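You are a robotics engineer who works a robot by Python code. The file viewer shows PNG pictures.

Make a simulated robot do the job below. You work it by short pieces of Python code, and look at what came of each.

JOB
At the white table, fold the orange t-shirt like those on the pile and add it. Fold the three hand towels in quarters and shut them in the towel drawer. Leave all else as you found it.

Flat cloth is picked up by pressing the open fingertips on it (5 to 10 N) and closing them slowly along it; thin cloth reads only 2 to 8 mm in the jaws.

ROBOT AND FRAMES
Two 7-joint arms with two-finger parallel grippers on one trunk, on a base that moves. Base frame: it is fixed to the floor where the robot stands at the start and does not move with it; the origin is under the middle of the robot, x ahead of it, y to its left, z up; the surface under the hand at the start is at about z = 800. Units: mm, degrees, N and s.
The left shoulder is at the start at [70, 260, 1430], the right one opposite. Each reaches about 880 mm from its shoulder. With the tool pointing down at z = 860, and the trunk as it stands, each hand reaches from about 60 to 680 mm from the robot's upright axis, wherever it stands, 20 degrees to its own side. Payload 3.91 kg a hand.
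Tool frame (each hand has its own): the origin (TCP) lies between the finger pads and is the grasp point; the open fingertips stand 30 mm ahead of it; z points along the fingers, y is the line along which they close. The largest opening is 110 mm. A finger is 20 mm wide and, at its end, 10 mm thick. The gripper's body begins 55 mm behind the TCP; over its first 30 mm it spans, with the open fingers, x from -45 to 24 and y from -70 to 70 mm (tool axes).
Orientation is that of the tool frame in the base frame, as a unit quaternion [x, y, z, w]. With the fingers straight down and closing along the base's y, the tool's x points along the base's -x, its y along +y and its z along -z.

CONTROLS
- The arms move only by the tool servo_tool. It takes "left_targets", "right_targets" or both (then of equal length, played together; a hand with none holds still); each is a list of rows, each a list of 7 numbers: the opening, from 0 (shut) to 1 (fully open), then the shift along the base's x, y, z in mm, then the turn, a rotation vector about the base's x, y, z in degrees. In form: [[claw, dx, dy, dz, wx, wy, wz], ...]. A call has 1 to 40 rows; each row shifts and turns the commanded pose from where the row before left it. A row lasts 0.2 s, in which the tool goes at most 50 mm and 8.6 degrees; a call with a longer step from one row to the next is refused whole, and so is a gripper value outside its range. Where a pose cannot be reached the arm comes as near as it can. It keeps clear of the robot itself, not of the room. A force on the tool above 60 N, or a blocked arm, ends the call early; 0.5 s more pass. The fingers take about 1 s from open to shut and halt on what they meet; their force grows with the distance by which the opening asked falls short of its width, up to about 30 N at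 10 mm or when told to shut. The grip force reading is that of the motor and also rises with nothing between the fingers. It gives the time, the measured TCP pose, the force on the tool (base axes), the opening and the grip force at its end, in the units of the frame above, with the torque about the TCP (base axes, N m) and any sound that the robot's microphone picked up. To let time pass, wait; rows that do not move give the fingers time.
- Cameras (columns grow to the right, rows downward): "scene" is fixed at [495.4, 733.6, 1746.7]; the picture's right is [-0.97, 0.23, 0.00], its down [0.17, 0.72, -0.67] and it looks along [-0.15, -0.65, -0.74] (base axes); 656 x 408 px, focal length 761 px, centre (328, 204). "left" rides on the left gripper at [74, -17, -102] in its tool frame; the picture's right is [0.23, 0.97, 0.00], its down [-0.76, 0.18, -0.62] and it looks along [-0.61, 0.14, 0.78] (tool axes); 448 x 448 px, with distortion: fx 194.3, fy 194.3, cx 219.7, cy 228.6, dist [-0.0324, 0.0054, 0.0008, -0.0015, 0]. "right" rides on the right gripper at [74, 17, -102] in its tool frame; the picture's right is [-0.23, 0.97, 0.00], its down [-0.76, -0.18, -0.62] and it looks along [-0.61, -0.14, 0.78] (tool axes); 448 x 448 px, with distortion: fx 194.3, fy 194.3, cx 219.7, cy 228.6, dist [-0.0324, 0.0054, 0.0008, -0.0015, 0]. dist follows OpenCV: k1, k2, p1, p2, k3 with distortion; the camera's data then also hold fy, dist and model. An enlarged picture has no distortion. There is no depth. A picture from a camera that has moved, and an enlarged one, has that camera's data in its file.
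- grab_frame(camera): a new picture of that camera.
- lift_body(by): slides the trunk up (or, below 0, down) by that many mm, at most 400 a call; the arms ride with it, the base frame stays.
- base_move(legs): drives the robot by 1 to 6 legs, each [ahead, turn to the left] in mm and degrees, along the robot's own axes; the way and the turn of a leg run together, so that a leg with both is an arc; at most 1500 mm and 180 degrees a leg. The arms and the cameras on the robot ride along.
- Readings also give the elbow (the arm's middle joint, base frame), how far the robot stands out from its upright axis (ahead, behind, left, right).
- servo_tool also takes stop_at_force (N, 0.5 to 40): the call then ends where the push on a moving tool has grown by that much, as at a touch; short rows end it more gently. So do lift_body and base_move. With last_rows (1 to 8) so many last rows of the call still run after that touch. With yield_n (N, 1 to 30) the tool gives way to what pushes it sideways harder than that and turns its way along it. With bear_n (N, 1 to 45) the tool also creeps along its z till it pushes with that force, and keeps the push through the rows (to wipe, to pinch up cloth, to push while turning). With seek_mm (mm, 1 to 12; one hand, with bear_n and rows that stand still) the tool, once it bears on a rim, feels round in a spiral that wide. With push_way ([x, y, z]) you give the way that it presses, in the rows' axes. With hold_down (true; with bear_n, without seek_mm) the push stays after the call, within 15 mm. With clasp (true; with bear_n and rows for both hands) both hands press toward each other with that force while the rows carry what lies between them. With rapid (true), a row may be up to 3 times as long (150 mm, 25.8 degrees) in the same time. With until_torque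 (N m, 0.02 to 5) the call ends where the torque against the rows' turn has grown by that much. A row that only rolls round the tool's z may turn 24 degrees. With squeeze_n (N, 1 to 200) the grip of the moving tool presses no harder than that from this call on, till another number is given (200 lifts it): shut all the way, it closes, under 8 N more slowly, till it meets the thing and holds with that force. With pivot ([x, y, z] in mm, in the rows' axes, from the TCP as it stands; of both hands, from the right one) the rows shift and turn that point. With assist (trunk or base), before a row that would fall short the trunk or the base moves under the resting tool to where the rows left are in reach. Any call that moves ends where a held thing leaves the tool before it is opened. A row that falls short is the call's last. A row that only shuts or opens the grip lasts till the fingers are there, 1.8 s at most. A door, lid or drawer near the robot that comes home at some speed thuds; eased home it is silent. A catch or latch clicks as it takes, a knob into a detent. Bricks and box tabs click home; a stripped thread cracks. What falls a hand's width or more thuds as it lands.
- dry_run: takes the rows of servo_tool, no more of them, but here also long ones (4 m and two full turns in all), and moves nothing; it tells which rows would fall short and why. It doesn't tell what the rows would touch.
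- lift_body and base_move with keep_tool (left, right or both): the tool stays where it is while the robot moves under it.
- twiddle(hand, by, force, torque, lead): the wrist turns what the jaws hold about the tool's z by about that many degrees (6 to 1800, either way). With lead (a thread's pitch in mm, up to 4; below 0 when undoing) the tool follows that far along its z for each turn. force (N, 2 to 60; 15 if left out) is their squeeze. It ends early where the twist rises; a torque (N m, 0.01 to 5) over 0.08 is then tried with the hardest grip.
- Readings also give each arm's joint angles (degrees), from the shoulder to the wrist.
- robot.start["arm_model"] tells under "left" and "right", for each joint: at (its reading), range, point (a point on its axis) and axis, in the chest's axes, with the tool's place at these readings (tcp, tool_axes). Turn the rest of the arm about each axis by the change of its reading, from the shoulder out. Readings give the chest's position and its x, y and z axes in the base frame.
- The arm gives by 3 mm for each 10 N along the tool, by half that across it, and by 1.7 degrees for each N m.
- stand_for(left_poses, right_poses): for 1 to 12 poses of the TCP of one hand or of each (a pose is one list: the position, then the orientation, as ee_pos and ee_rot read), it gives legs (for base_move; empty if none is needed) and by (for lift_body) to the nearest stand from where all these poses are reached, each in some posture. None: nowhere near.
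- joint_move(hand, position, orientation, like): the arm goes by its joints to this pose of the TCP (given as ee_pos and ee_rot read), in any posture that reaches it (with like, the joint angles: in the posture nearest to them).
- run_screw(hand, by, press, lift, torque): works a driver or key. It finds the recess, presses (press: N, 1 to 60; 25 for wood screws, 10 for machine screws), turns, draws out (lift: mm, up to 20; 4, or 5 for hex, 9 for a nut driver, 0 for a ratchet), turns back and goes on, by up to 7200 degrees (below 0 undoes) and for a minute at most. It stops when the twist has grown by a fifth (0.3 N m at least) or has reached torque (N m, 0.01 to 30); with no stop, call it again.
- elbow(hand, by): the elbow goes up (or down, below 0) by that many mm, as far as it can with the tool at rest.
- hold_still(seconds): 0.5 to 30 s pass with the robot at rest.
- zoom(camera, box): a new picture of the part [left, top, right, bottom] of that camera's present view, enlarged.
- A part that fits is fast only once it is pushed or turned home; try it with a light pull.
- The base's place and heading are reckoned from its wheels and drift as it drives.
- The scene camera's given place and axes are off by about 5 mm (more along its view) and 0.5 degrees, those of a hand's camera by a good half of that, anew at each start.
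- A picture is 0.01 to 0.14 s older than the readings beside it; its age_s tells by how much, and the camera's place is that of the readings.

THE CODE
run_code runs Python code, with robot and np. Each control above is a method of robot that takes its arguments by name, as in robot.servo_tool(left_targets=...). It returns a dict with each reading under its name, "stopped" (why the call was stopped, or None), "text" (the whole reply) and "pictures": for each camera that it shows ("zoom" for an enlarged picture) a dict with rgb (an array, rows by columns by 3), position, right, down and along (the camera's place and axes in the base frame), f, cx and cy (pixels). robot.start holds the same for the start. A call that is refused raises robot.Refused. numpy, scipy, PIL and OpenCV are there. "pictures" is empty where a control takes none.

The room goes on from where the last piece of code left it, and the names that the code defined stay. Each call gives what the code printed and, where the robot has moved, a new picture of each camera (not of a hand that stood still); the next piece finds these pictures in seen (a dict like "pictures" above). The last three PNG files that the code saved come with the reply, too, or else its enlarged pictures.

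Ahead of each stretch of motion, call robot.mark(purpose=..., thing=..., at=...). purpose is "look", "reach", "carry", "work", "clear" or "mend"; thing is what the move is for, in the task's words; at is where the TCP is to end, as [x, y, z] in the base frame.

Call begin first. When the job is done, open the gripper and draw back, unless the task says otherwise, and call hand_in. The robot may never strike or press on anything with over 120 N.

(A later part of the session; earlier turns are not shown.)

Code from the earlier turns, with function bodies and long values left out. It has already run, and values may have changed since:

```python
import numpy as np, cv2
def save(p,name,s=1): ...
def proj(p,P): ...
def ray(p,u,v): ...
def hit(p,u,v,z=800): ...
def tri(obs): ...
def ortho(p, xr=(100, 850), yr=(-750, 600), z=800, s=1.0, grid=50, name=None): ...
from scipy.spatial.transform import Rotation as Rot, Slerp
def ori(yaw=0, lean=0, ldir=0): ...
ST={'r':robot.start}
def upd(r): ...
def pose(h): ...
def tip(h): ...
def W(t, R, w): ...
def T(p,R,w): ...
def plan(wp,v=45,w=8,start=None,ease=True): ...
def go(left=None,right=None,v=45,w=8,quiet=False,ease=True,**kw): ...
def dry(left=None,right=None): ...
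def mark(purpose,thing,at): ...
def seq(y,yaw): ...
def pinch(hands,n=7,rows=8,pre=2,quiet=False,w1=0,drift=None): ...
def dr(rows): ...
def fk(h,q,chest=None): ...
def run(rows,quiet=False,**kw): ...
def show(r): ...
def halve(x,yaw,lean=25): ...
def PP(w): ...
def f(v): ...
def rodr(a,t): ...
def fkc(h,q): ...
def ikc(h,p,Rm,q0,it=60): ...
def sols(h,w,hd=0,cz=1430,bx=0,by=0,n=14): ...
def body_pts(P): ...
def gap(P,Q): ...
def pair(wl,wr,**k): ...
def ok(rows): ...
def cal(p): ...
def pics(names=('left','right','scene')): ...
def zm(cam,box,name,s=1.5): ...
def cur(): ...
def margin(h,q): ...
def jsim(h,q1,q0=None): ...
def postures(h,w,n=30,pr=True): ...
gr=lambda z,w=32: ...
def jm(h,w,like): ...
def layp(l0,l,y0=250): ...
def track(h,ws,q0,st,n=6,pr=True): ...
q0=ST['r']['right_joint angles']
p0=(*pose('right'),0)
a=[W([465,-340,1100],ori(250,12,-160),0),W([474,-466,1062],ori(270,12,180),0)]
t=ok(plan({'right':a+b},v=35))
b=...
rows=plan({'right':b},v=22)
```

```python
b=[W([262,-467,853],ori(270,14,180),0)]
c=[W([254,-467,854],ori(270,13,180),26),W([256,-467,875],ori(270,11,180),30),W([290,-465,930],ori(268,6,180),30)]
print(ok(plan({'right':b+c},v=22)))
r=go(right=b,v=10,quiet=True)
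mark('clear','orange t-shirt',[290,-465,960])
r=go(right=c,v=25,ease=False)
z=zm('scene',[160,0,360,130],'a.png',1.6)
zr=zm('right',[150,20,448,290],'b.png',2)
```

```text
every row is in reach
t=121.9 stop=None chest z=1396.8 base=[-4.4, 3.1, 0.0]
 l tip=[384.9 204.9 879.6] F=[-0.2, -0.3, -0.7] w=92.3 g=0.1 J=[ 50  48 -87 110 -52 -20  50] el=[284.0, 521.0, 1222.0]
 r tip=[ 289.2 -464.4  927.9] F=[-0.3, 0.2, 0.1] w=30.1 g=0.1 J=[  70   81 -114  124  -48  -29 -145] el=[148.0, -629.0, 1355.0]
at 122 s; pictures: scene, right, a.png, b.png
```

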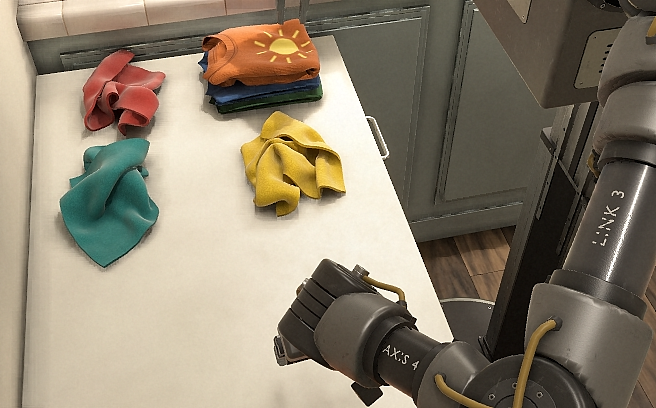

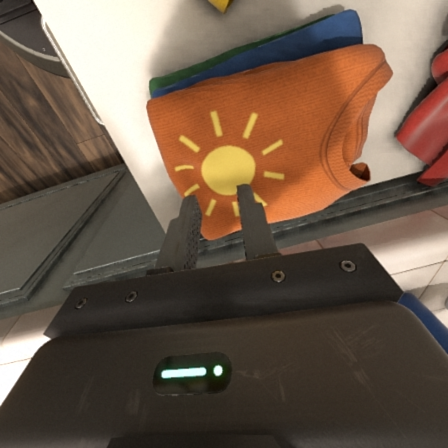

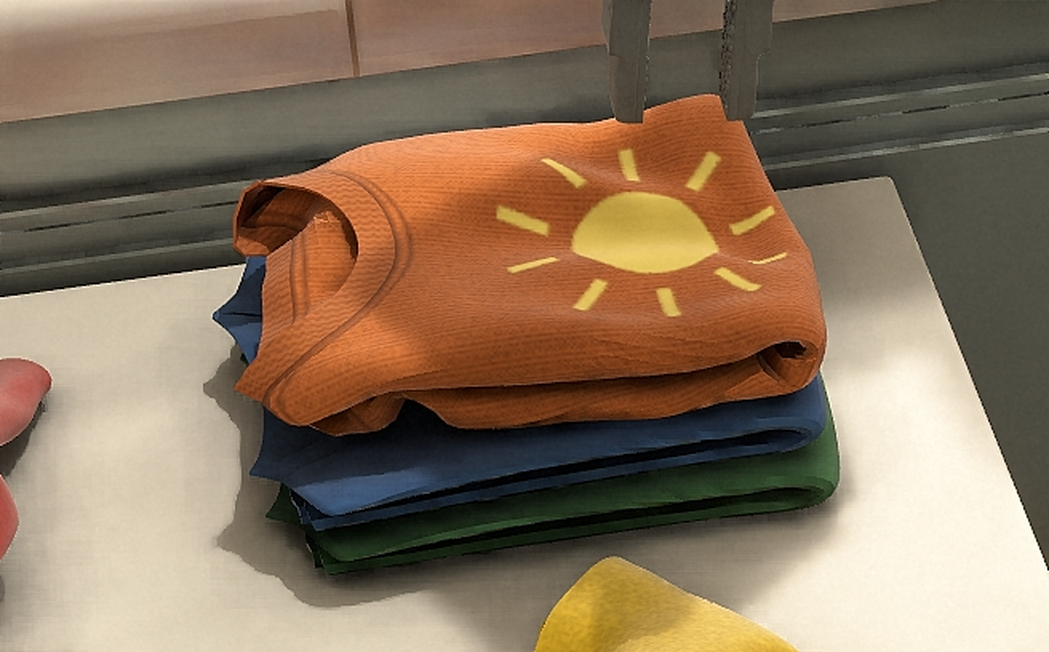

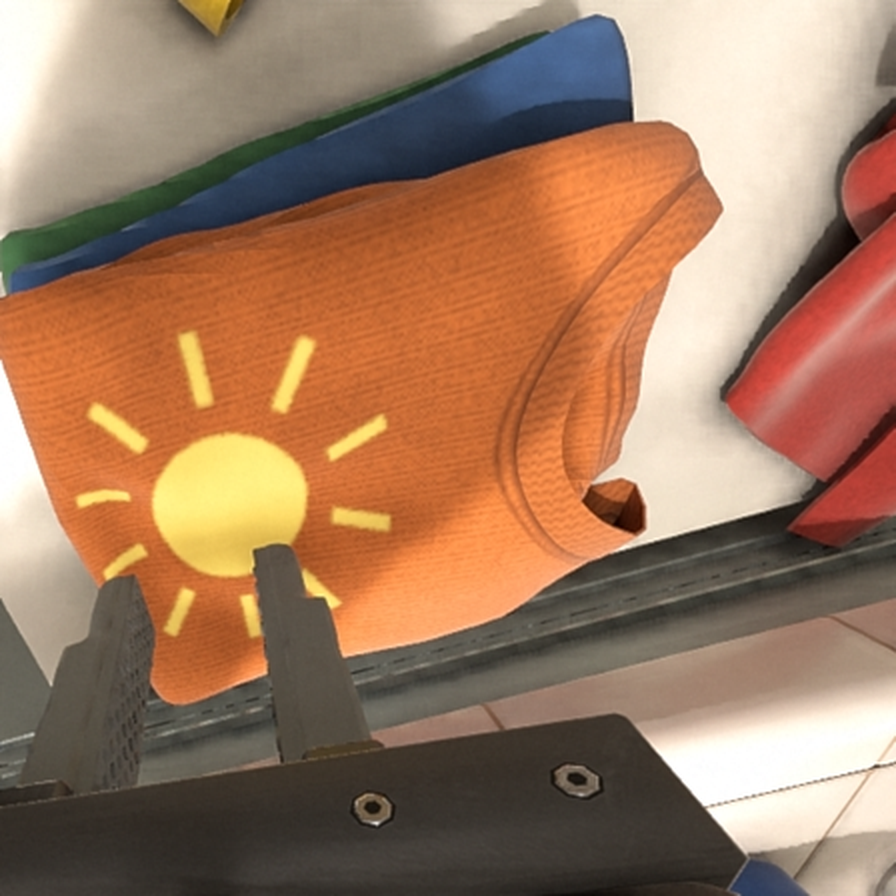

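```python
zs=z
for n,a,b in [('sun',(645,232),(230,505)),('neckfront',(410,250),(498,455)),('neck in',(357,255),(565,430)),('collarpt near',(237,388),(722,208)),('collar far',(243,192),(646,530)),('ray',(498,212),(388,522)),('ray',(510,269),(385,422)),('ray',(578,306),(305,340)),('ray',(671,314),(188,335)),('ray',(756,289),(93,408)),('ray',(772,211),(108,578)),('ray',(714,156),(172,634)),('ray',(546,161),(338,602)),('blue sh',(325,512),(600,17))]:
    print(n,tri([(zs,a[0]/1.6,a[1]/1.6),(zr,b[0]/2,b[1]/2)]))
```

```text
sun (array([ 304. , -467.2,  871.6]), [0.5, 0.5])
neckfront (array([ 395.2, -475. ,  874.1]), [1.7, 1.7])
neck in (array([ 415.4, -471.6,  877.5]), [1.6, 1.6])
collarpt near (array([ 468.3, -426.2,  858.2]), [1.2, 1.2])
collar far (array([ 452.1, -519.4,  878.5]), [0.8, 0.8])
ray (array([ 357.6, -489.3,  874.1]), [0.0, 0.0])
ray (array([ 359. , -454.4,  872.8]), [0.2, 0.2])
ray (array([ 337.4, -424.2,  873.6]), [0.7, 0.7])
ray (array([ 304.1, -413.7,  872.3]), [0.7, 0.7])
ray (array([ 269.7, -424.7,  870.1]), [0.4, 0.4])
ray (array([ 250.6, -486.3,  859.5]), [0.3, 0.3])
ray (array([ 268.1, -513.7,  869.2]), [0.1, 0.1])
ray (array([ 334.8, -515.1,  876.7]), [0.5, 0.5])
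blue sh (array([ 442.5, -375.2,  833.1]), [1.6, 1.6])
at 122 s; pictures: none, as the robot has not moved
```

```python
mark('work','orange t-shirt',[355,-468,885])
o=ori(268)
rows=plan({'right':[W([340,-467,905],o,60),W([355,-467,872],o,66)]},v=30)
if dr(rows):
    r=run(rows,quiet=True)
    r=go(right=[W([355,-467,842],o,66)],v=8,stop_at_force=7)
    z=zm('scene',[160,0,360,130],'a.png',1.6)
    r=go(right=[W([355,-467,900],o,66)],v=30,quiet=True)
    zs=zm('scene',[160,0,360,130],'b.png',1.6)
```

```text
DRY: every row is in reach
t=125.5 stop=stopped in row 5 (right hand): the force on the tool changed by as much as was asked; the commanded pose now lies on the row's line, as far along as the tool got chest z=1396.5 base=[-4.4, 3.1, 0.0]
 l tip=[385.  204.8 879.4] F=[0.0, -0.4, -0.8] w=92.3 g=0.1 J=[ 50  48 -87 110 -52 -20  51] el=[284.0, 521.0, 1222.0]
 r tip=[ 355.7 -466.8  852.5] F=[-0.5, 0.2, 4.2] w=66.2 g=0.2 J=[  67   65 -116  101  -45  -18 -146] el=[238.0, -590.0, 1311.0]
   stopped in row 5 (right hand) : the force on the tool changed by as much as was asked; the commanded pose now lies on the row's line, as far along as the tool got
at 127 s; pictures: scene, right, a.png, b.png
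```

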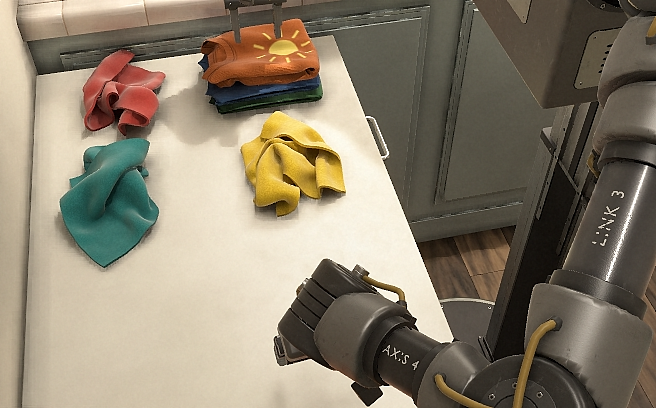

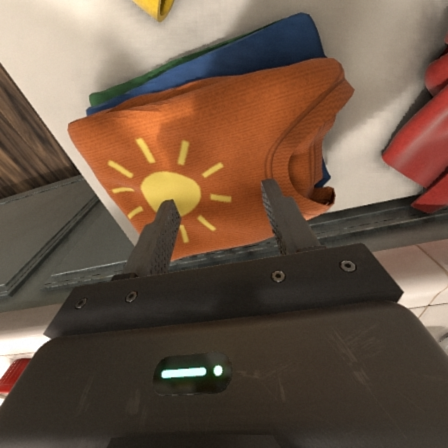

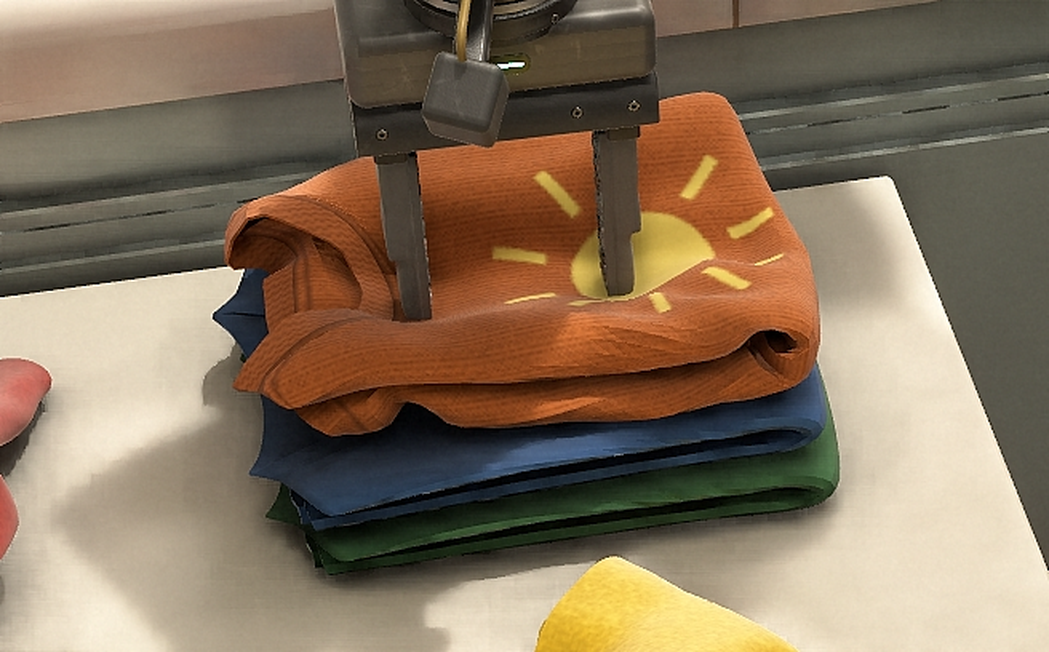

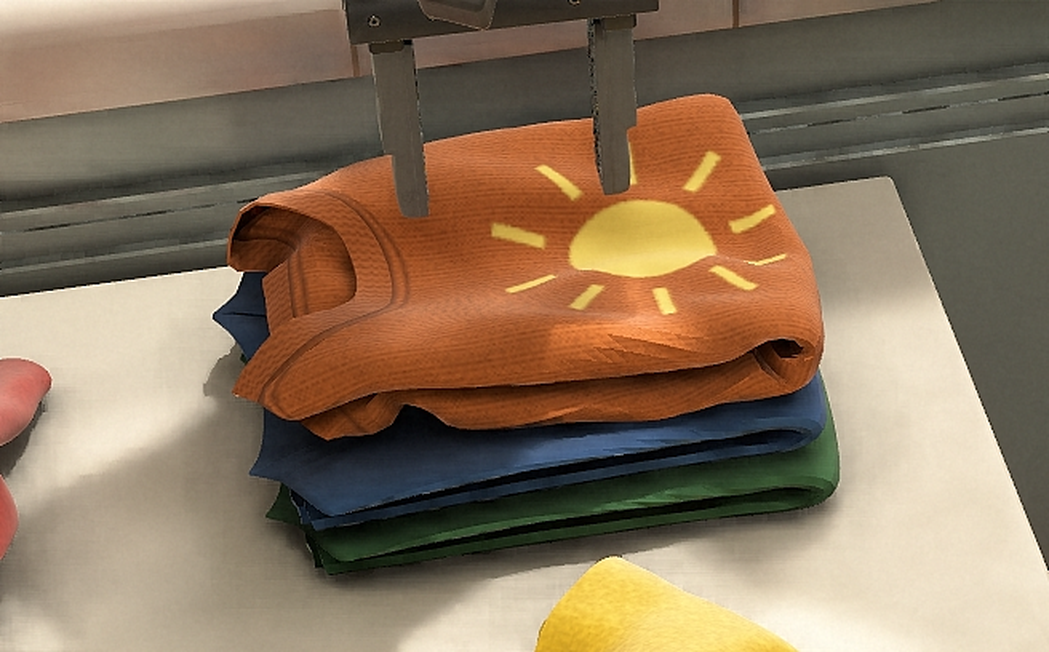

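```python
o=ori(180)
rows=plan({'right':[W([390,-468,905],ori(215),84),W([400,-468,876],o,88)]},v=30)
if dr(rows):
    r=run(rows,quiet=True)
    r=go(right=[W([400,-468,842],o,88)],v=10,stop_at_force=7)
    r=go(right=[W([392,-468,885],o,88),W([325,-468,885],o,88),W([315,-468,872],o,88)],v=30,quiet=True)
    r=go(right=[W([315,-468,842],o,88)],v=10,stop_at_force=7)
    r=go(right=[W([330,-466,900],o,88),W([400,-440,940],o,70)],v=30,quiet=True)
    zs=zm('scene',[160,0,360,130],'b.png',1.6)
    zr=zm('right',[120,60,400,290],'a.png',2)
```

```text
DRY: every row is in reach
t=133.1 stop=stopped in row 5 (right hand): the force on the tool changed by as much as was asked; the commanded pose now lies on the row's line, as far along as the tool got chest z=1397.0 base=[-4.4, 3.1, 0.0]
 l tip=[384.9 204.9 879.5] F=[-0.4, -0.3, -0.7] w=92.3 g=0.1 J=[ 50  48 -87 110 -52 -20  50] el=[284.0, 521.0, 1222.0]
 r tip=[ 400.3 -467.3  855.2] F=[0.5, -0.6, 4.3] w=87.7 g=0.2 J=[  63   61 -104   93  -52  -14  -61] el=[251.0, -578.0, 1296.0]
   stopped in row 5 (right hand) : the force on the tool changed by as much as was asked; the commanded pose now lies on the row's line, as far along as the tool got
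t=136.3 stop=stopped in row 4 (right hand): the force on the tool changed by as much as was asked; the commanded pose now lies on the row's line, as far along as the tool got chest z=1397.0 base=[-4.4, 3.1, 0.0]
 l tip=[385.  204.7 879.5] F=[0.0, -0.3, -0.7] w=92.3 g=0.1 J=[ 50  48 -87 110 -52 -20  50] el=[284.0, 521.0, 1222.0]
 r tip=[ 314.9 -468.2  854.1] F=[-0.5, -0.7, 4.8] w=87.5 g=0.0 J=[  57   70 -105  107  -47  -23  -61] el=[198.0, -605.0, 1304.0]
   stopped in row 4 (right hand) : the force on the tool changed by as much as was asked; the commanded pose now lies on the row's line, as far along as the tool got
at 138 s; pictures: scene, right, b.png, a.png
```

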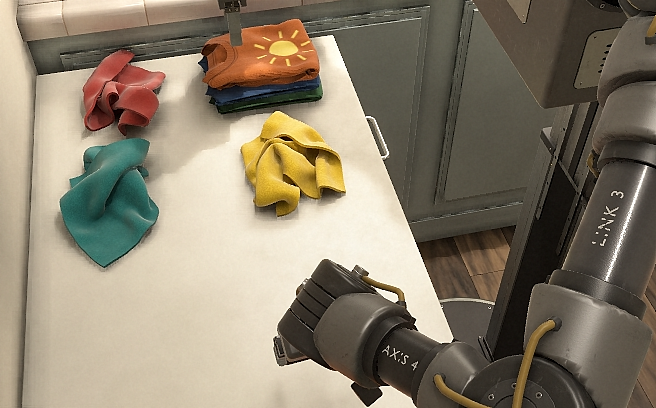

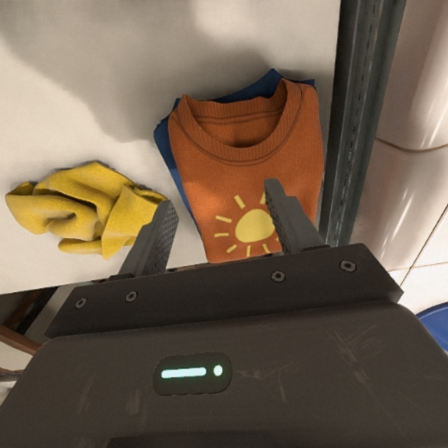

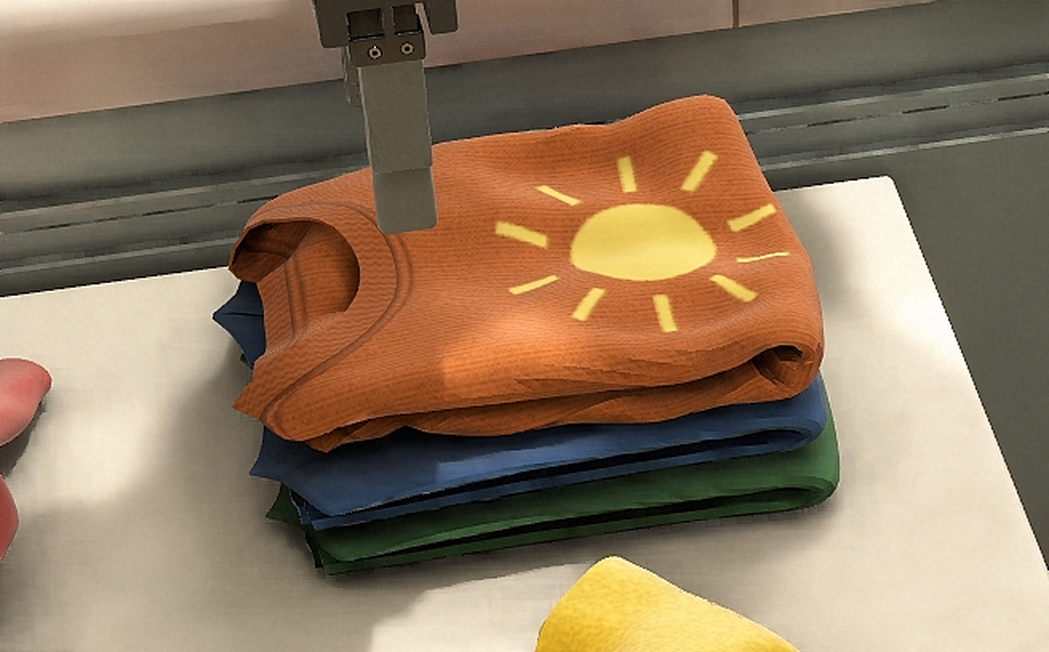

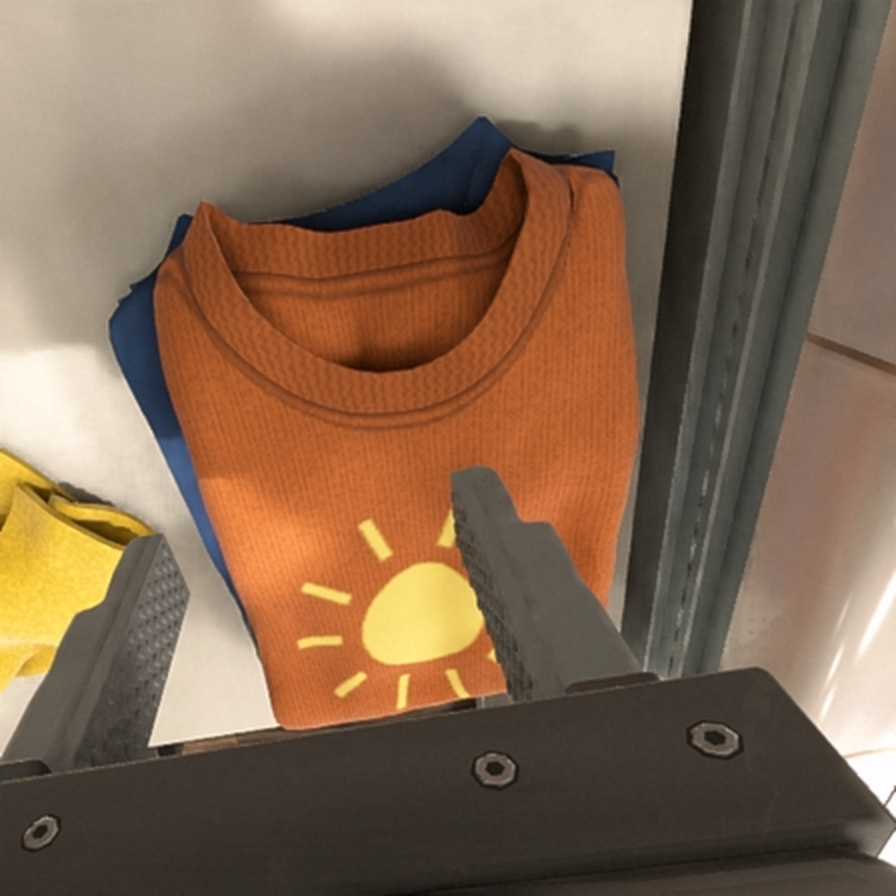

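```python
PR=pics()
ortho(PR['right'],xr=(200,520),yr=(-620,-330),s=2,z=862,grid=25,name='c.png');
ys=zm('scene',[228,103,358,225],'a.png',1.7)
yr_=zm('right',[0,130,180,290],'b.png',2)
```

```text
at 138 s; pictures: c.png, a.png, b.png
```

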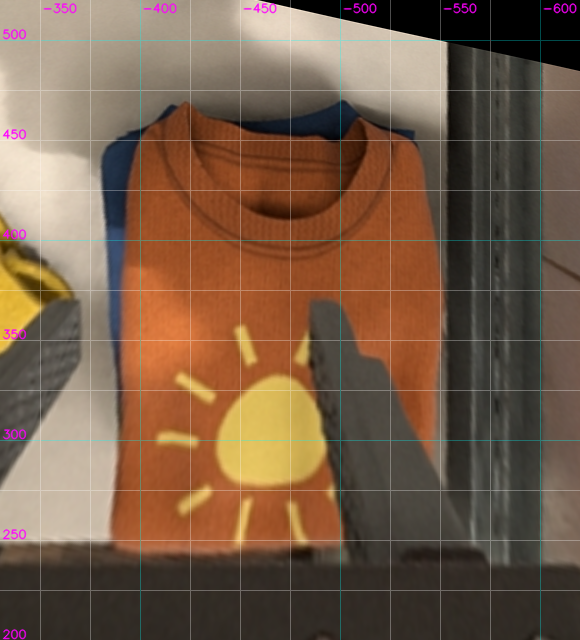

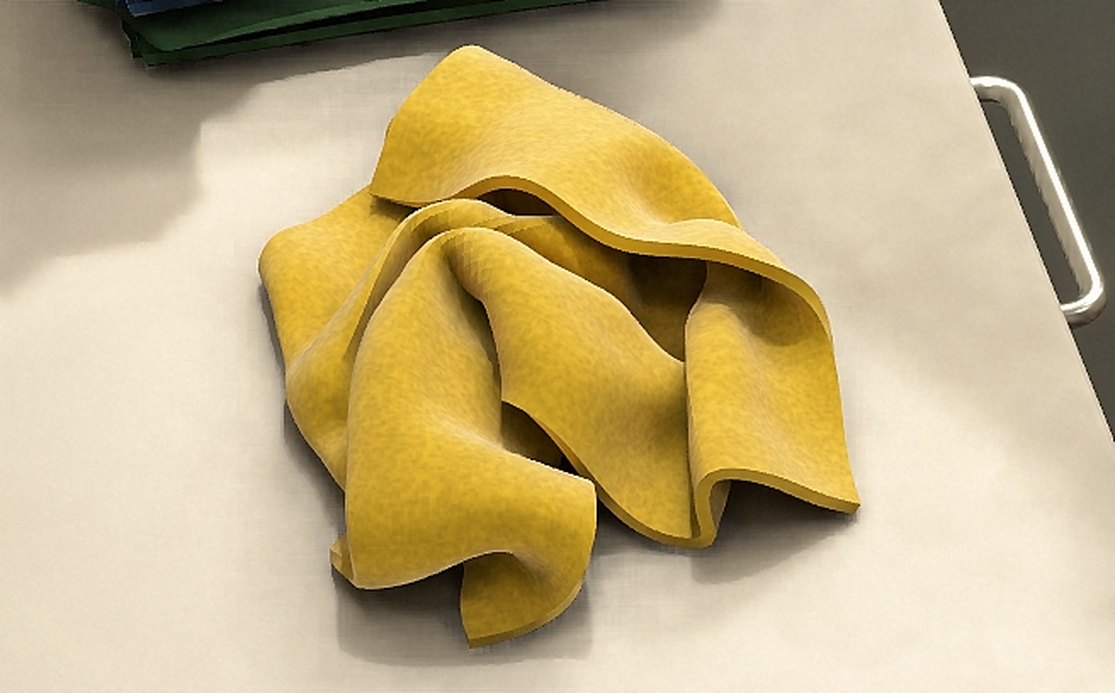

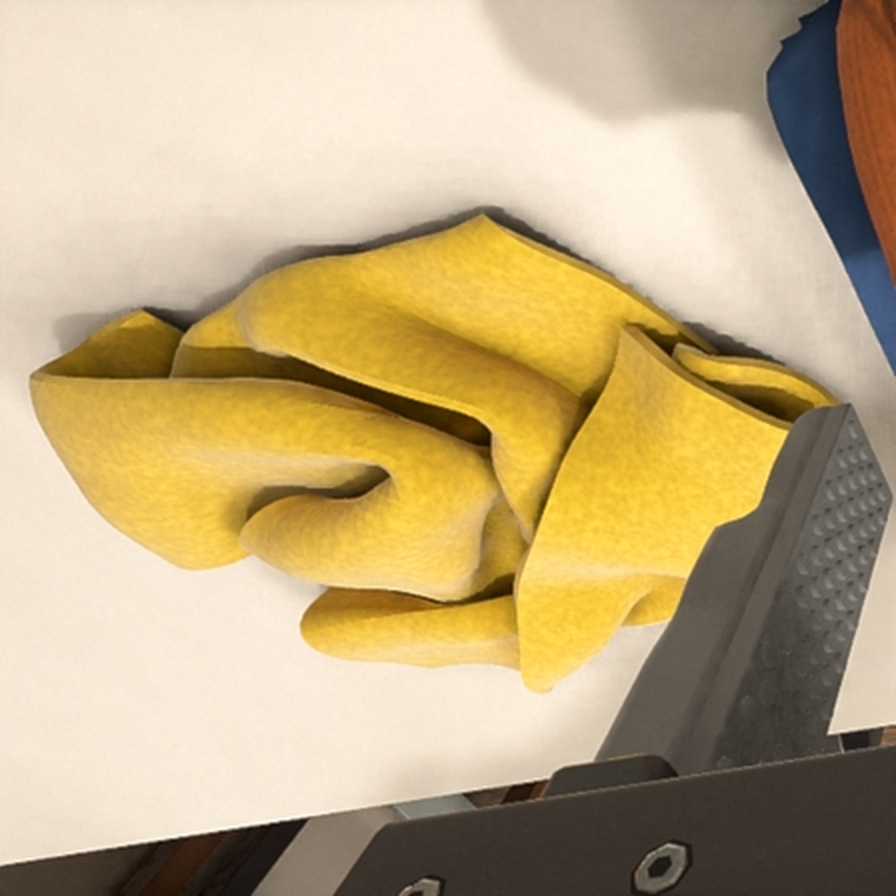

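```python
hs=zm('scene',[345,100,415,175],'a.png',1.3)
for zz in (760,730,700): print(zz,hit(hs,330/1.3,120/1.3,zz))
for p in ([150,-320,860],[150,-320,715],[-130,-320,715]):
    print(p); postures('right',W(p,ori(90,10,180),0),n=24)
```

```text
760 [ 166.  -355.6  760. ]
730 [ 156.  -388.7  730. ]
700 [ 146.  -421.8  700. ]
[150, -320, 860]
0 [  26.   63. -122.  135.   36.  -67.  -20.] marg 9 el [ 140. -585. 1214.] dq 104 minz 850 mid [ 315. -313.  853.]
1 [  17.   65. -109.  135.   27.  -68.  -17.] marg 9 el [ 114. -591. 1216.] dq 94 minz 849 mid [ 311. -321.  852.]
2 [  6.  66. -93. 135.  18. -68. -16.] marg 9 el [  87. -594. 1216.] dq 86 minz 848 mid [ 307. -323.  852.]
3 [ -3.  66. -80. 135.  11. -68. -15.] marg 9 el [  64. -594. 1215.] dq 79 minz 847 mid [ 304. -322.  851.]
4 [-18.  64. -60. 135.   1. -68. -14.] marg 9 el [  27. -588. 1210.] dq 87 minz 846 mid [ 300. -314.  849.]
5 [-27.  60. -45. 135. -11. -68. -10.] marg 9 el [  -3. -579. 1203.] dq 96 minz 845 mid [ 297. -306.  849.]
6 [-34.  55. -30. 135. -24. -68.  -8.] marg 9 el [ -39. -560. 1191.] dq 104 minz 846 mid [ 297. -290.  850.]
7 [-38.  49. -20. 135. -36. -68.  -6.] marg 9 el [ -66. -540. 1178.] dq 108 minz 848 mid [ 299. -275.  853.]
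8 [-42.  38.  -5. 135. -54. -67.  -4.] marg 9 el [-106. -490. 1151.] dq 111 minz 854 mid [ 308. -243.  862.]
9 [-41.  33.   1. 135. -65. -67.  -1.] marg 9 el [-114. -466. 1136.] dq 111 minz 856 mid [ 314. -233.  867.]
10 [-39.  25.   9. 135. -79. -66.   1.] marg 5 el [-124. -423. 1114.] dq 109 minz 859 mid [ 326. -214.  879.]
[150, -320, 715]
0 [  35.   45. -138.  105.   19.  -54.   17.] marg 9 el [ 213. -511. 1151.] dq 87 minz 715 mid [ 314. -347.  782.]
1 [  26.   49. -123.  105.   17.  -53.    8.] marg 24 el [ 170. -531. 1150.] dq 84 minz 715 mid [ 318. -349.  786.]
2 [  4.  53. -91. 105.  11. -52.  -8.] marg 39 el [  88. -544. 1145.] dq 79 minz 715 mid [ 324. -337.  790.]
3 [ -3.  53. -81. 105.   9. -51. -12.] marg 39 el [  63. -542. 1143.] dq 77 minz 715 mid [ 326. -329.  791.]
4 [-17.  49. -59. 105.   4. -51. -23.] marg 39 el [   5. -529. 1136.] dq 87 minz 715 mid [ 333. -304.  793.]
5 [-25.  45. -46. 105.   1. -50. -31.] marg 39 el [ -33. -511. 1131.] dq 95 minz 715 mid [ 341. -280.  797.]
6 [-31.  40. -35. 105.  -2. -50. -38.] marg 35 el [ -64. -489. 1125.] dq 101 minz 715 mid [ 350. -256.  801.]
7 [-40.  23. -11. 105. -10. -51. -57.] marg 26 el [-129. -405. 1108.] dq 109 minz 715 mid [ 385. -185.  827.]
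8 [-40.  -1.  16. 105. -20. -55. -85.] marg 2 el [-148. -262. 1086.] dq 113 minz 715 mid [459. -99. 895.]
9 [ -32.  -19.   37.  104.  -24.  -58. -109.] marg -16 el [-103. -156. 1075.] dq 135 minz 715 mid [542. -64. 986.]
[-130, -320, 715]
0 [  -7.   34. -144.   83.   74.  -51.  -12.] marg 3 el [   8. -457. 1078.] dq 141 minz 663 mid [ 197. -323.  689.]
1 [ -13.   38. -129.   84.   68.  -44.  -19.] marg 16 el [ -21. -477. 1099.] dq 136 minz 667 mid [ 205. -315.  696.]
2 [ -21.   41. -114.   86.   63.  -39.  -25.] marg 21 el [ -49. -489. 1118.] dq 131 minz 671 mid [ 210. -304.  703.]
3 [-30.  43. -97.  87.  56. -32. -32.] marg 28 el [ -84. -494. 1140.] dq 124 minz 675 mid [ 216. -288.  711.]
4 [-42.  42. -76.  88.  48. -27. -40.] marg 24 el [-126. -489. 1166.] dq 115 minz 680 mid [ 221. -262.  720.]
5 [-58.  33. -43.  90.  31. -19. -55.] marg 8 el [-195. -451. 1203.] dq 128 minz 689 mid [ 236. -202.  741.]
6 [ -62.  -12.   32.   91.  -28.  -18. -102.] marg -9 el [-249. -200. 1199.] dq 132 minz 695 mid [382. -55. 862.]
7 [ -56.  -20.   49.   89.  -40.  -22. -112.] marg -17 el [-219. -156. 1174.] dq 146 minz 696 mid [443. -60. 900.]
at 138 s; pictures: a.png
```

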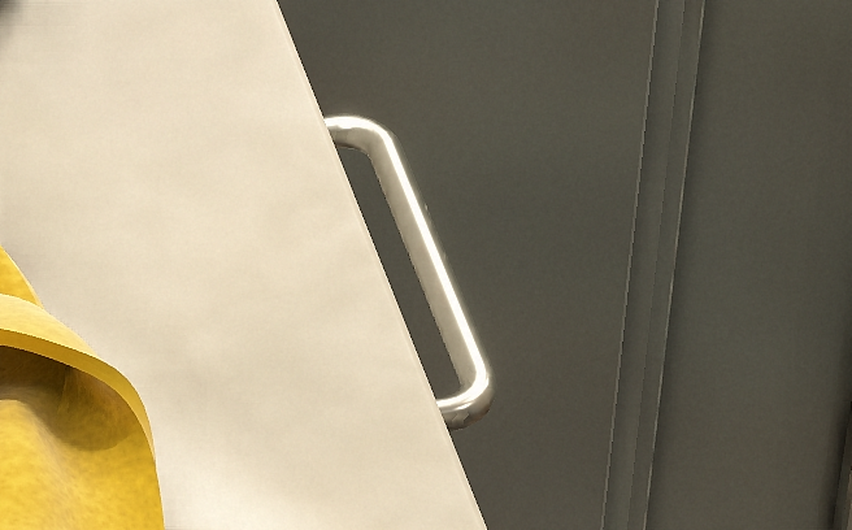

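```python
wr=[W([290,-420,905],ori(140,8,180),50),W([160,-370,860],ori(100,12,180),40),W([105,-345,820],ori(90,15,180),36)]
rows=plan({'right':wr},v=40)
if dr(rows):
    mark('reach','towel drawer',[145,-330,745])
    r=run(rows)
```

```text
DRY: every row is in reach
t=141.1 stop=None chest z=1396.5 base=[-4.4, 3.1, 0.0]
 l tip=[385.2 205.  879.5] F=[-0.3, -0.3, -0.8] w=92.3 g=0.1 J=[ 50  48 -87 110 -52 -20  51] el=[284.0, 521.0, 1222.0]
 r tip=[ 104.3 -345.2  819.7] F=[0.2, 0.0, 0.0] w=37.4 g=0.0 J=[   1   62 -110  125   57  -53  -40] el=[64.0, -579.0, 1191.0]
at 141 s; pictures: scene, right
```

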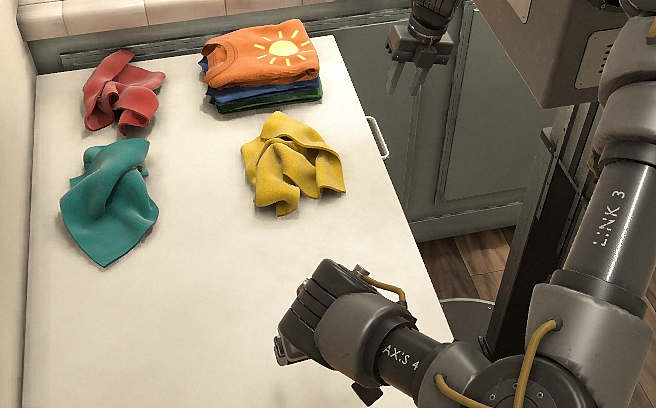

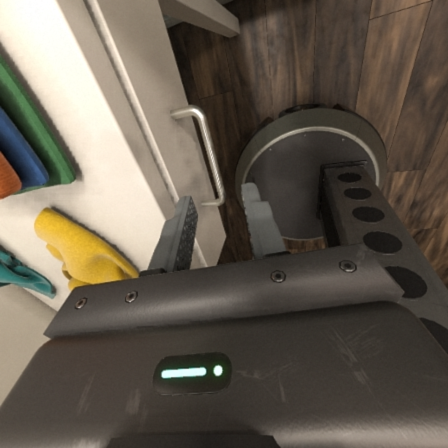

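```python
hr=zm('right',[60,0,330,290],'a.png',2)
hr2=zm('right',[150,85,260,225],'b.png',2)
```

```text
at 141 s; pictures: a.png, b.png
```

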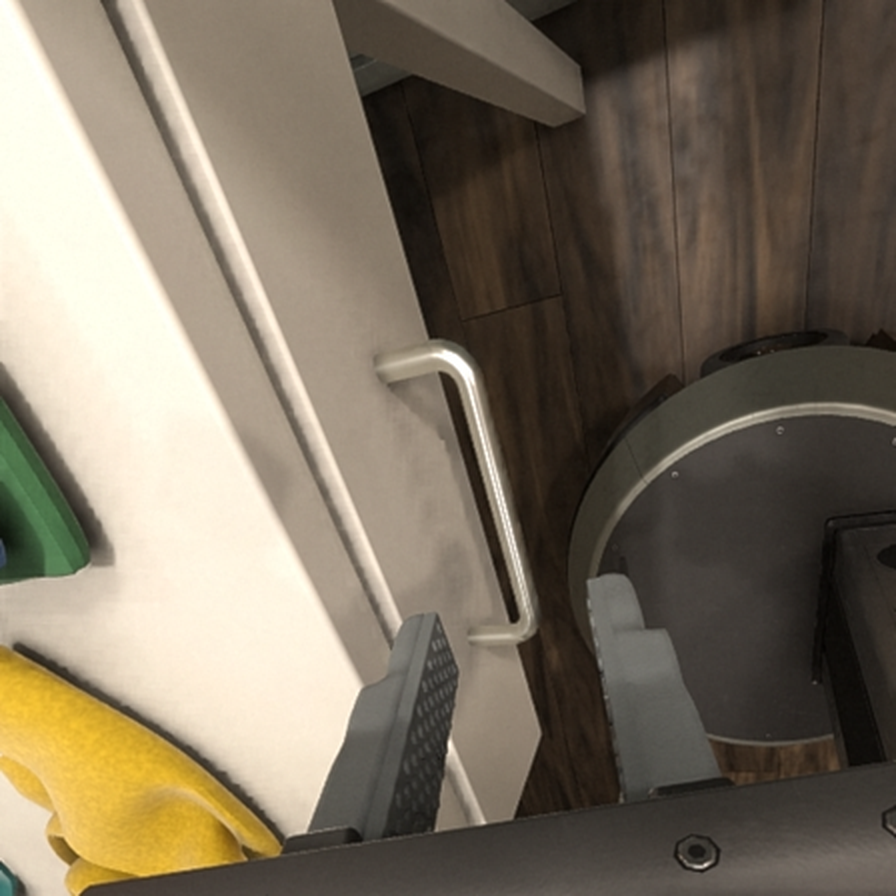

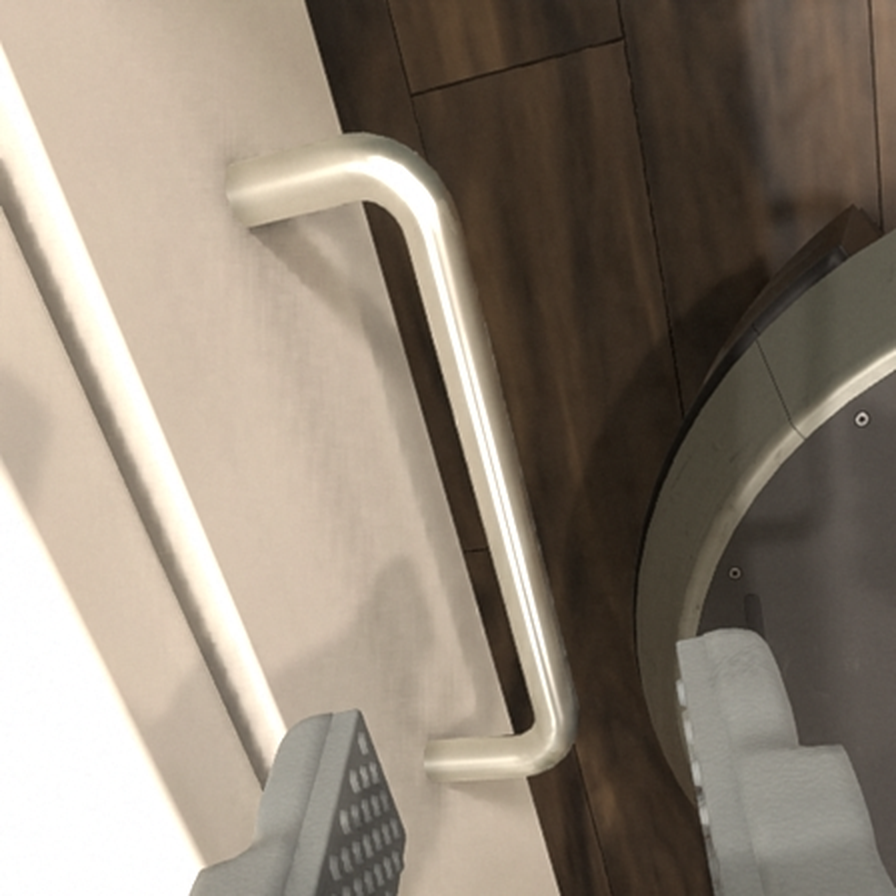

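```python
print(tri([(hs,374/1.3,140/1.3),(hr2,407/2,190/2)]))
print(tri([(hs,473/1.3,400/1.3),(hr2,547/2,747/2)]))
def hitx(p,u,v,x):
    d=ray(p,u,v); return np.round(p['position']+(x-p['position'][0])/d[0]*d,1)
def hity(p,u,v,y):
    d=ray(p,u,v); return np.round(p['position']+(y-p['position'][1])/d[1]*d,1)
print('table edge',hit(hr,200/2,360/2,800),hit(hr,350/2,660/2,800))
for x in (180,186,190):
    print(x,'roots',hitx(hr2,235/2,192/2,x),hitx(hr2,428/2,760/2,x),'front top',hitx(hr,305/2,400/2,x),'bottom',hitx(hr,400/2,250/2,x),'corner',hitx(hr,541/2,737/2,x),hitx(hr,515/2,818/2,x))
print('column',[hit(hr,u/2,v/2,zz) for u,v in [(826,520),(815,683)] for zz in (200,300)])
```

```text
(array([ 142.7, -392.1,  717.6]), [1.3, 1.3])
(array([ 144.6, -280.3,  718.5]), [0.7, 0.7])
table edge [ 179.2 -416.8  800. ] [ 179.6 -323.   800. ]
180 roots [ 180.  -397.9  709.8] [ 180.  -273.9  710. ] front top [ 180.  -398.8  763.3] bottom [ 180.  -431.4  658.9] corner [ 180.  -154.3  658. ] [ 180.  -152.9  730.2]
186 roots [ 186.  -396.9  698.8] [ 186.  -267.1  699. ] front top [ 186.  -397.9  754.7] bottom [ 186.  -432.   645.4] corner [ 186.  -141.8  644.5] [ 186.  -140.3  720.2]
190 roots [ 190.  -396.2  691.4] [ 190.  -262.5  691.6] front top [ 190.  -397.3  749.1] bottom [ 190.  -432.4  636.5] corner [ 190.  -133.4  635.5] [ 190.  -131.9  713.5]
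column [array([-58.6, -87.8, 200. ]), array([ -43.5, -132.3,  300. ]), array([-63.9, 161.8, 200. ]), array([-48.1,  83.7, 300. ])]
at 141 s; pictures: none, as the robot has not moved
```

```python
o=ori(90,30,180)
wr=[W([115,-338,760],o,30),W([149,-337,703],o,28)]
rows=plan({'right':wr},v=[30,15])
print(ok(plan({'right':wr+[W([-160,-337,703],o,0)]},v=30)))
r=run(plan({'right':[wr[0],W([135,-337,727],o,28)]},v=[30,15]))
hr2=zm('right',[150,120,290,270],'b.png',1.6); z=zm('scene',[335,70,435,175],'a.png',1.3)
```

```text
every row is in reach
t=142.9 stop=None chest z=1396.3 base=[-4.4, 3.1, 0.0]
 l tip=[385.1 204.9 879.5] F=[-0.2, -0.3, -0.6] w=92.3 g=0.0 J=[ 50  48 -87 110 -52 -20  51] el=[284.0, 521.0, 1222.0]
 r tip=[ 135.6 -337.3  726.3] F=[-0.3, 0.5, 0.1] w=29.3 g=0.1 J=[  -2   48 -108   97   62  -37  -32] el=[50.0, -524.0, 1124.0]
at 143 s; pictures: scene, right, b.png, a.png
```

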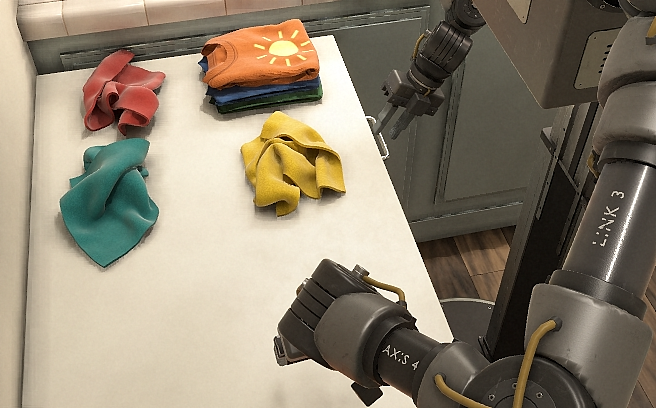

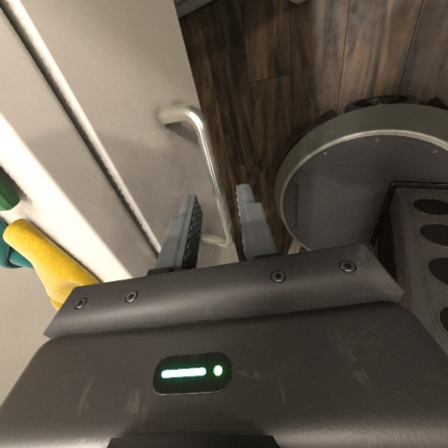

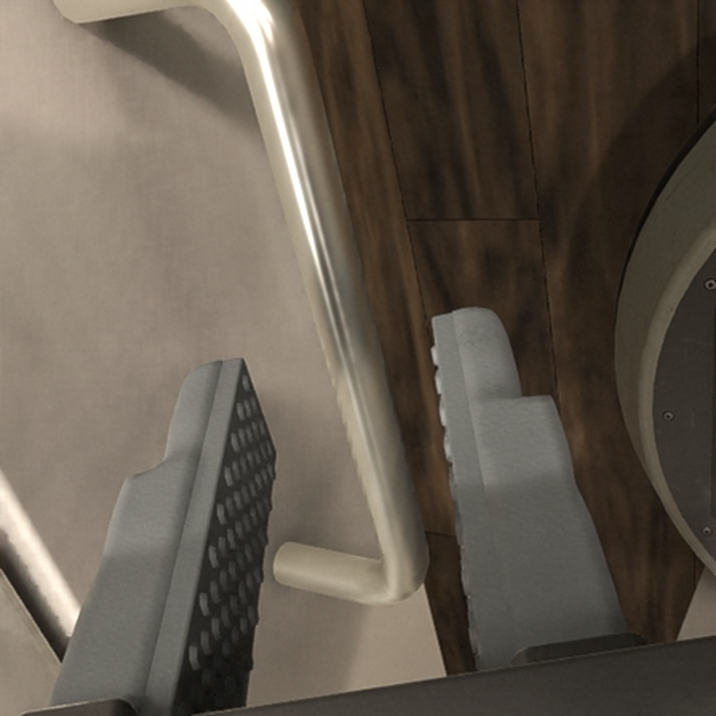

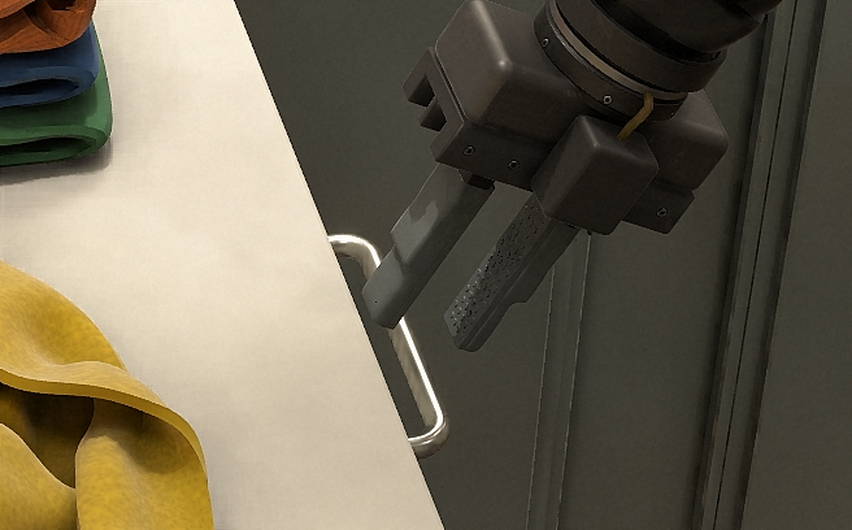

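```python
r=go(right=[W([148,-337,704.5],o,28)],v=10,stop_at_force=6)
if not r['stopped']:
    r=run({'right':[[0,0,0,0,0,0,0]]})
    mark('work','towel drawer',[-120,-337,730])
    r=run({'right':[[0,-5,0,0,0,0,0]]*2+[[0,-10,0,0,0,0,0]]*22},stop_at_force=25)
```

```text
t=144.5 stop=None chest z=1396.4 base=[-4.4, 3.1, 0.0]
 l tip=[384.8 205.2 879.5] F=[-0.3, -0.1, -0.5] w=92.3 g=0.0 J=[ 50  48 -87 110 -52 -20  51] el=[284.0, 521.0, 1222.0]
 r tip=[ 147.7 -336.7  705.1] F=[-0.3, 0.0, 0.5] w=29.3 g=0.0 J=[  -1   46 -106   92   58  -37  -28] el=[55.0, -514.0, 1114.9]
t=145.2 stop=None chest z=1396.4 base=[-4.4, 3.1, 0.0]
 l tip=[385.  205.  879.5] F=[-0.3, -0.3, -0.6] w=92.3 g=0.0 J=[ 50  48 -87 110 -52 -20  51] el=[284.0, 521.0, 1222.0]
 r tip=[ 148.  -337.1  705.1] F=[0.3, 0.2, 0.7] w=9.7 g=29.8 J=[  -1   46 -106   92   58  -37  -29] el=[55.0, -514.0, 1114.9]
   left_mean force : [-0.25, -0.31, -0.64]
   right_mean force : [-0.03, 0.3, 0.29]
t=154.9 stop=None chest z=1397.1 base=[-4.4, 3.1, 0.0]
 l tip=[385.6 205.  879.2] F=[-0.2, -0.2, -0.8] w=92.3 g=0.0 J=[ 50  48 -87 110 -52 -20  50] el=[284.0, 521.0, 1222.0]
 r tip=[ -75.8 -337.1  705.4] F=[10.3, 0.3, 1.5] w=9.7 g=30.1 J=[-31  35 -98  67  73 -17 -28] el=[-104.0, -452.0, 1119.0]
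at 155 s; pictures: scene, right
```

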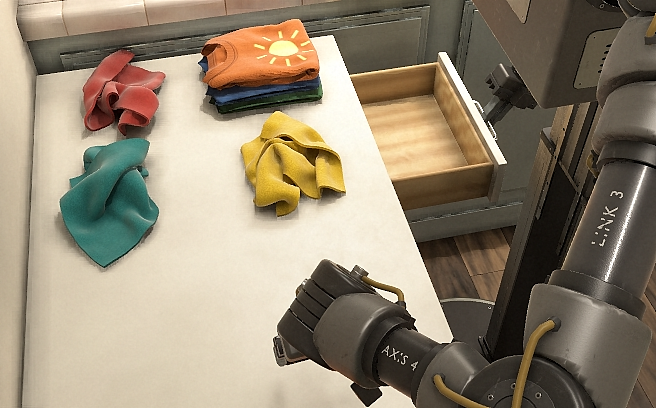

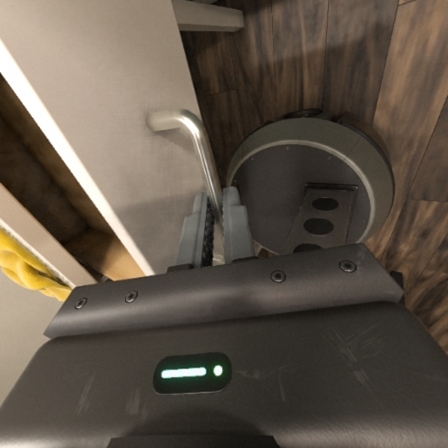

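```python
rows=plan({'right':[W([-190,-337,703],ori(90,15,180),0)]},v=10,ease=False)
if dr(rows): r=run(rows,stop_at_force=10)
dz=zm('scene',[340,30,570,220],'a.png',1.6)
```

```text
DRY: every row is in reach
t=160.3 stop=stopped in row 11 (right hand): the force on the tool changed by as much as was asked; the commanded pose now lies on the row's line, as far along as the tool got chest z=1397.5 base=[-4.6, 3.1, 0.0]
 l tip=[385.3 204.8 879.3] F=[-0.2, -0.4, -0.8] w=92.3 g=0.0 J=[ 50  48 -87 110 -52 -20  50] el=[284.0, 520.0, 1223.0]
 r tip=[-185.4 -337.1  704.7] F=[4.6, -1.8, 3.8] w=9.7 g=29.8 J=[-36  35 -99  66  64 -22 -24] el=[-127.0, -453.0, 1136.0]
   stopped in row 11 (right hand) : the force on the tool changed by as much as was asked; the commanded pose now lies on the row's line, as far along as the tool got
at 160 s; pictures: scene, right, a.png
```

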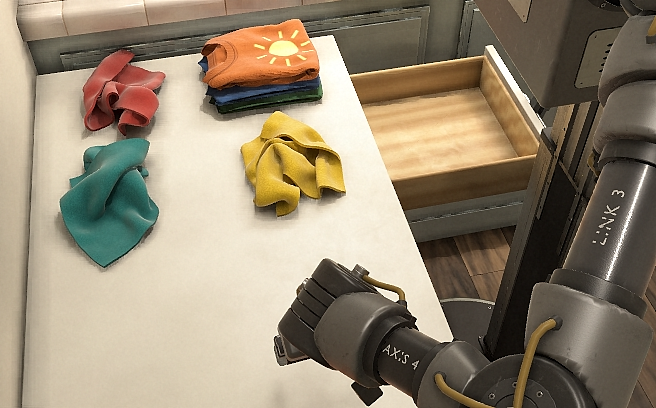

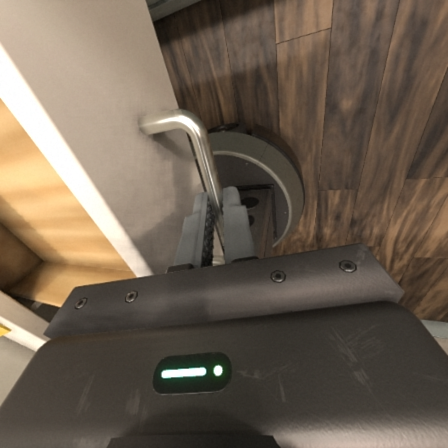

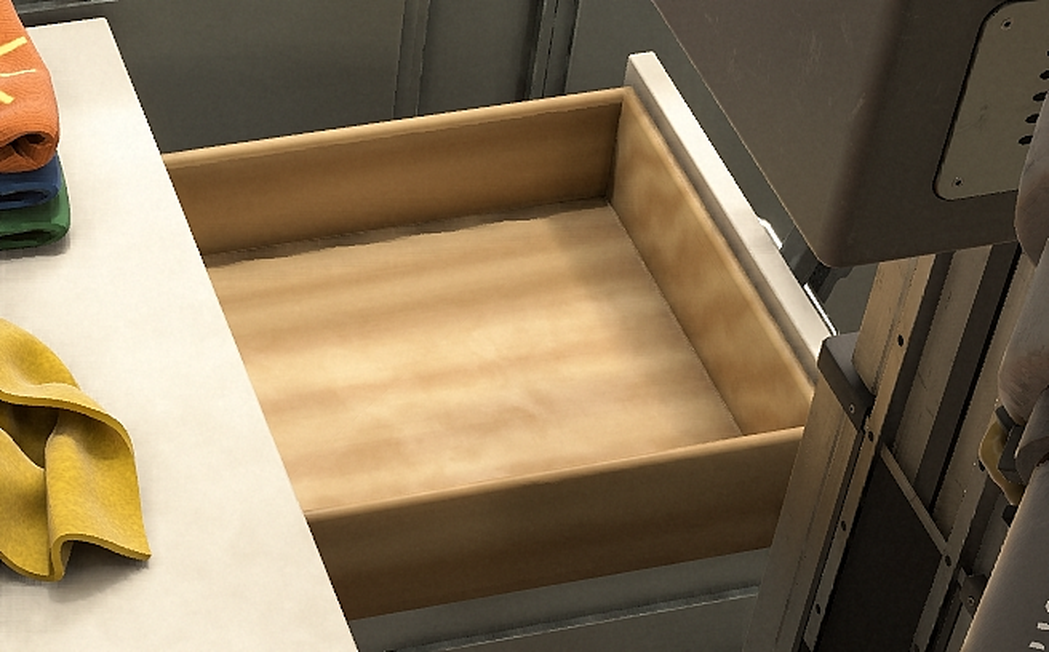

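```python
o=ori(90,15,180)
print('B',hit(ys,858/1.7,508/1.7,806),'C',hit(ys,470/1.7,645/1.7,804),'A',tri([(ys,372/1.7,188/1.7),(yr_,625/2,325/2)]),'D',tri([(ys,260/1.7,262/1.7),(yr_,485/2,215/2)]))
wr=[W([-186,-337,706],o,28),W([-200,-337,760],o,28),W([-190,-345,815],o,30),W([-30,-380,840],ori(100,10,180),32)]
rows=plan({'right':wr},v=[10,25,35,45],ease=False)
if dr(rows):
    mark('clear','towel drawer',[-30,-380,870])
    r=run(rows)
    DR=pics(); dz=zm('scene',[340,30,570,220],'a.png',1.6); save(DR['right'],'b.png',2)
```

```text
B [ 265.5 -125.1  806. ] C [388.3 -99.2 804. ] A (array([ 384.3, -292.6,  810.2]), [0.3, 0.3]) D (array([ 423.5, -269.9,  807.3]), [0.3, 0.3])
DRY: every row is in reach
t=163.7 stop=None chest z=1397.9 base=[-4.4, 3.1, 0.0]
 l tip=[384.1 205.2 879.8] F=[-0.2, -0.3, -0.6] w=92.3 g=0.0 J=[ 50  48 -87 110 -52 -20  50] el=[284.0, 520.0, 1223.0]
 r tip=[ -32.  -379.3  838.7] F=[-0.3, 0.1, 0.4] w=30.8 g=0.0 J=[-33  65 -88 122  57 -38 -54] el=[-31.0, -591.0, 1242.0]
at 164 s; pictures: scene, right, a.png, b.png
```

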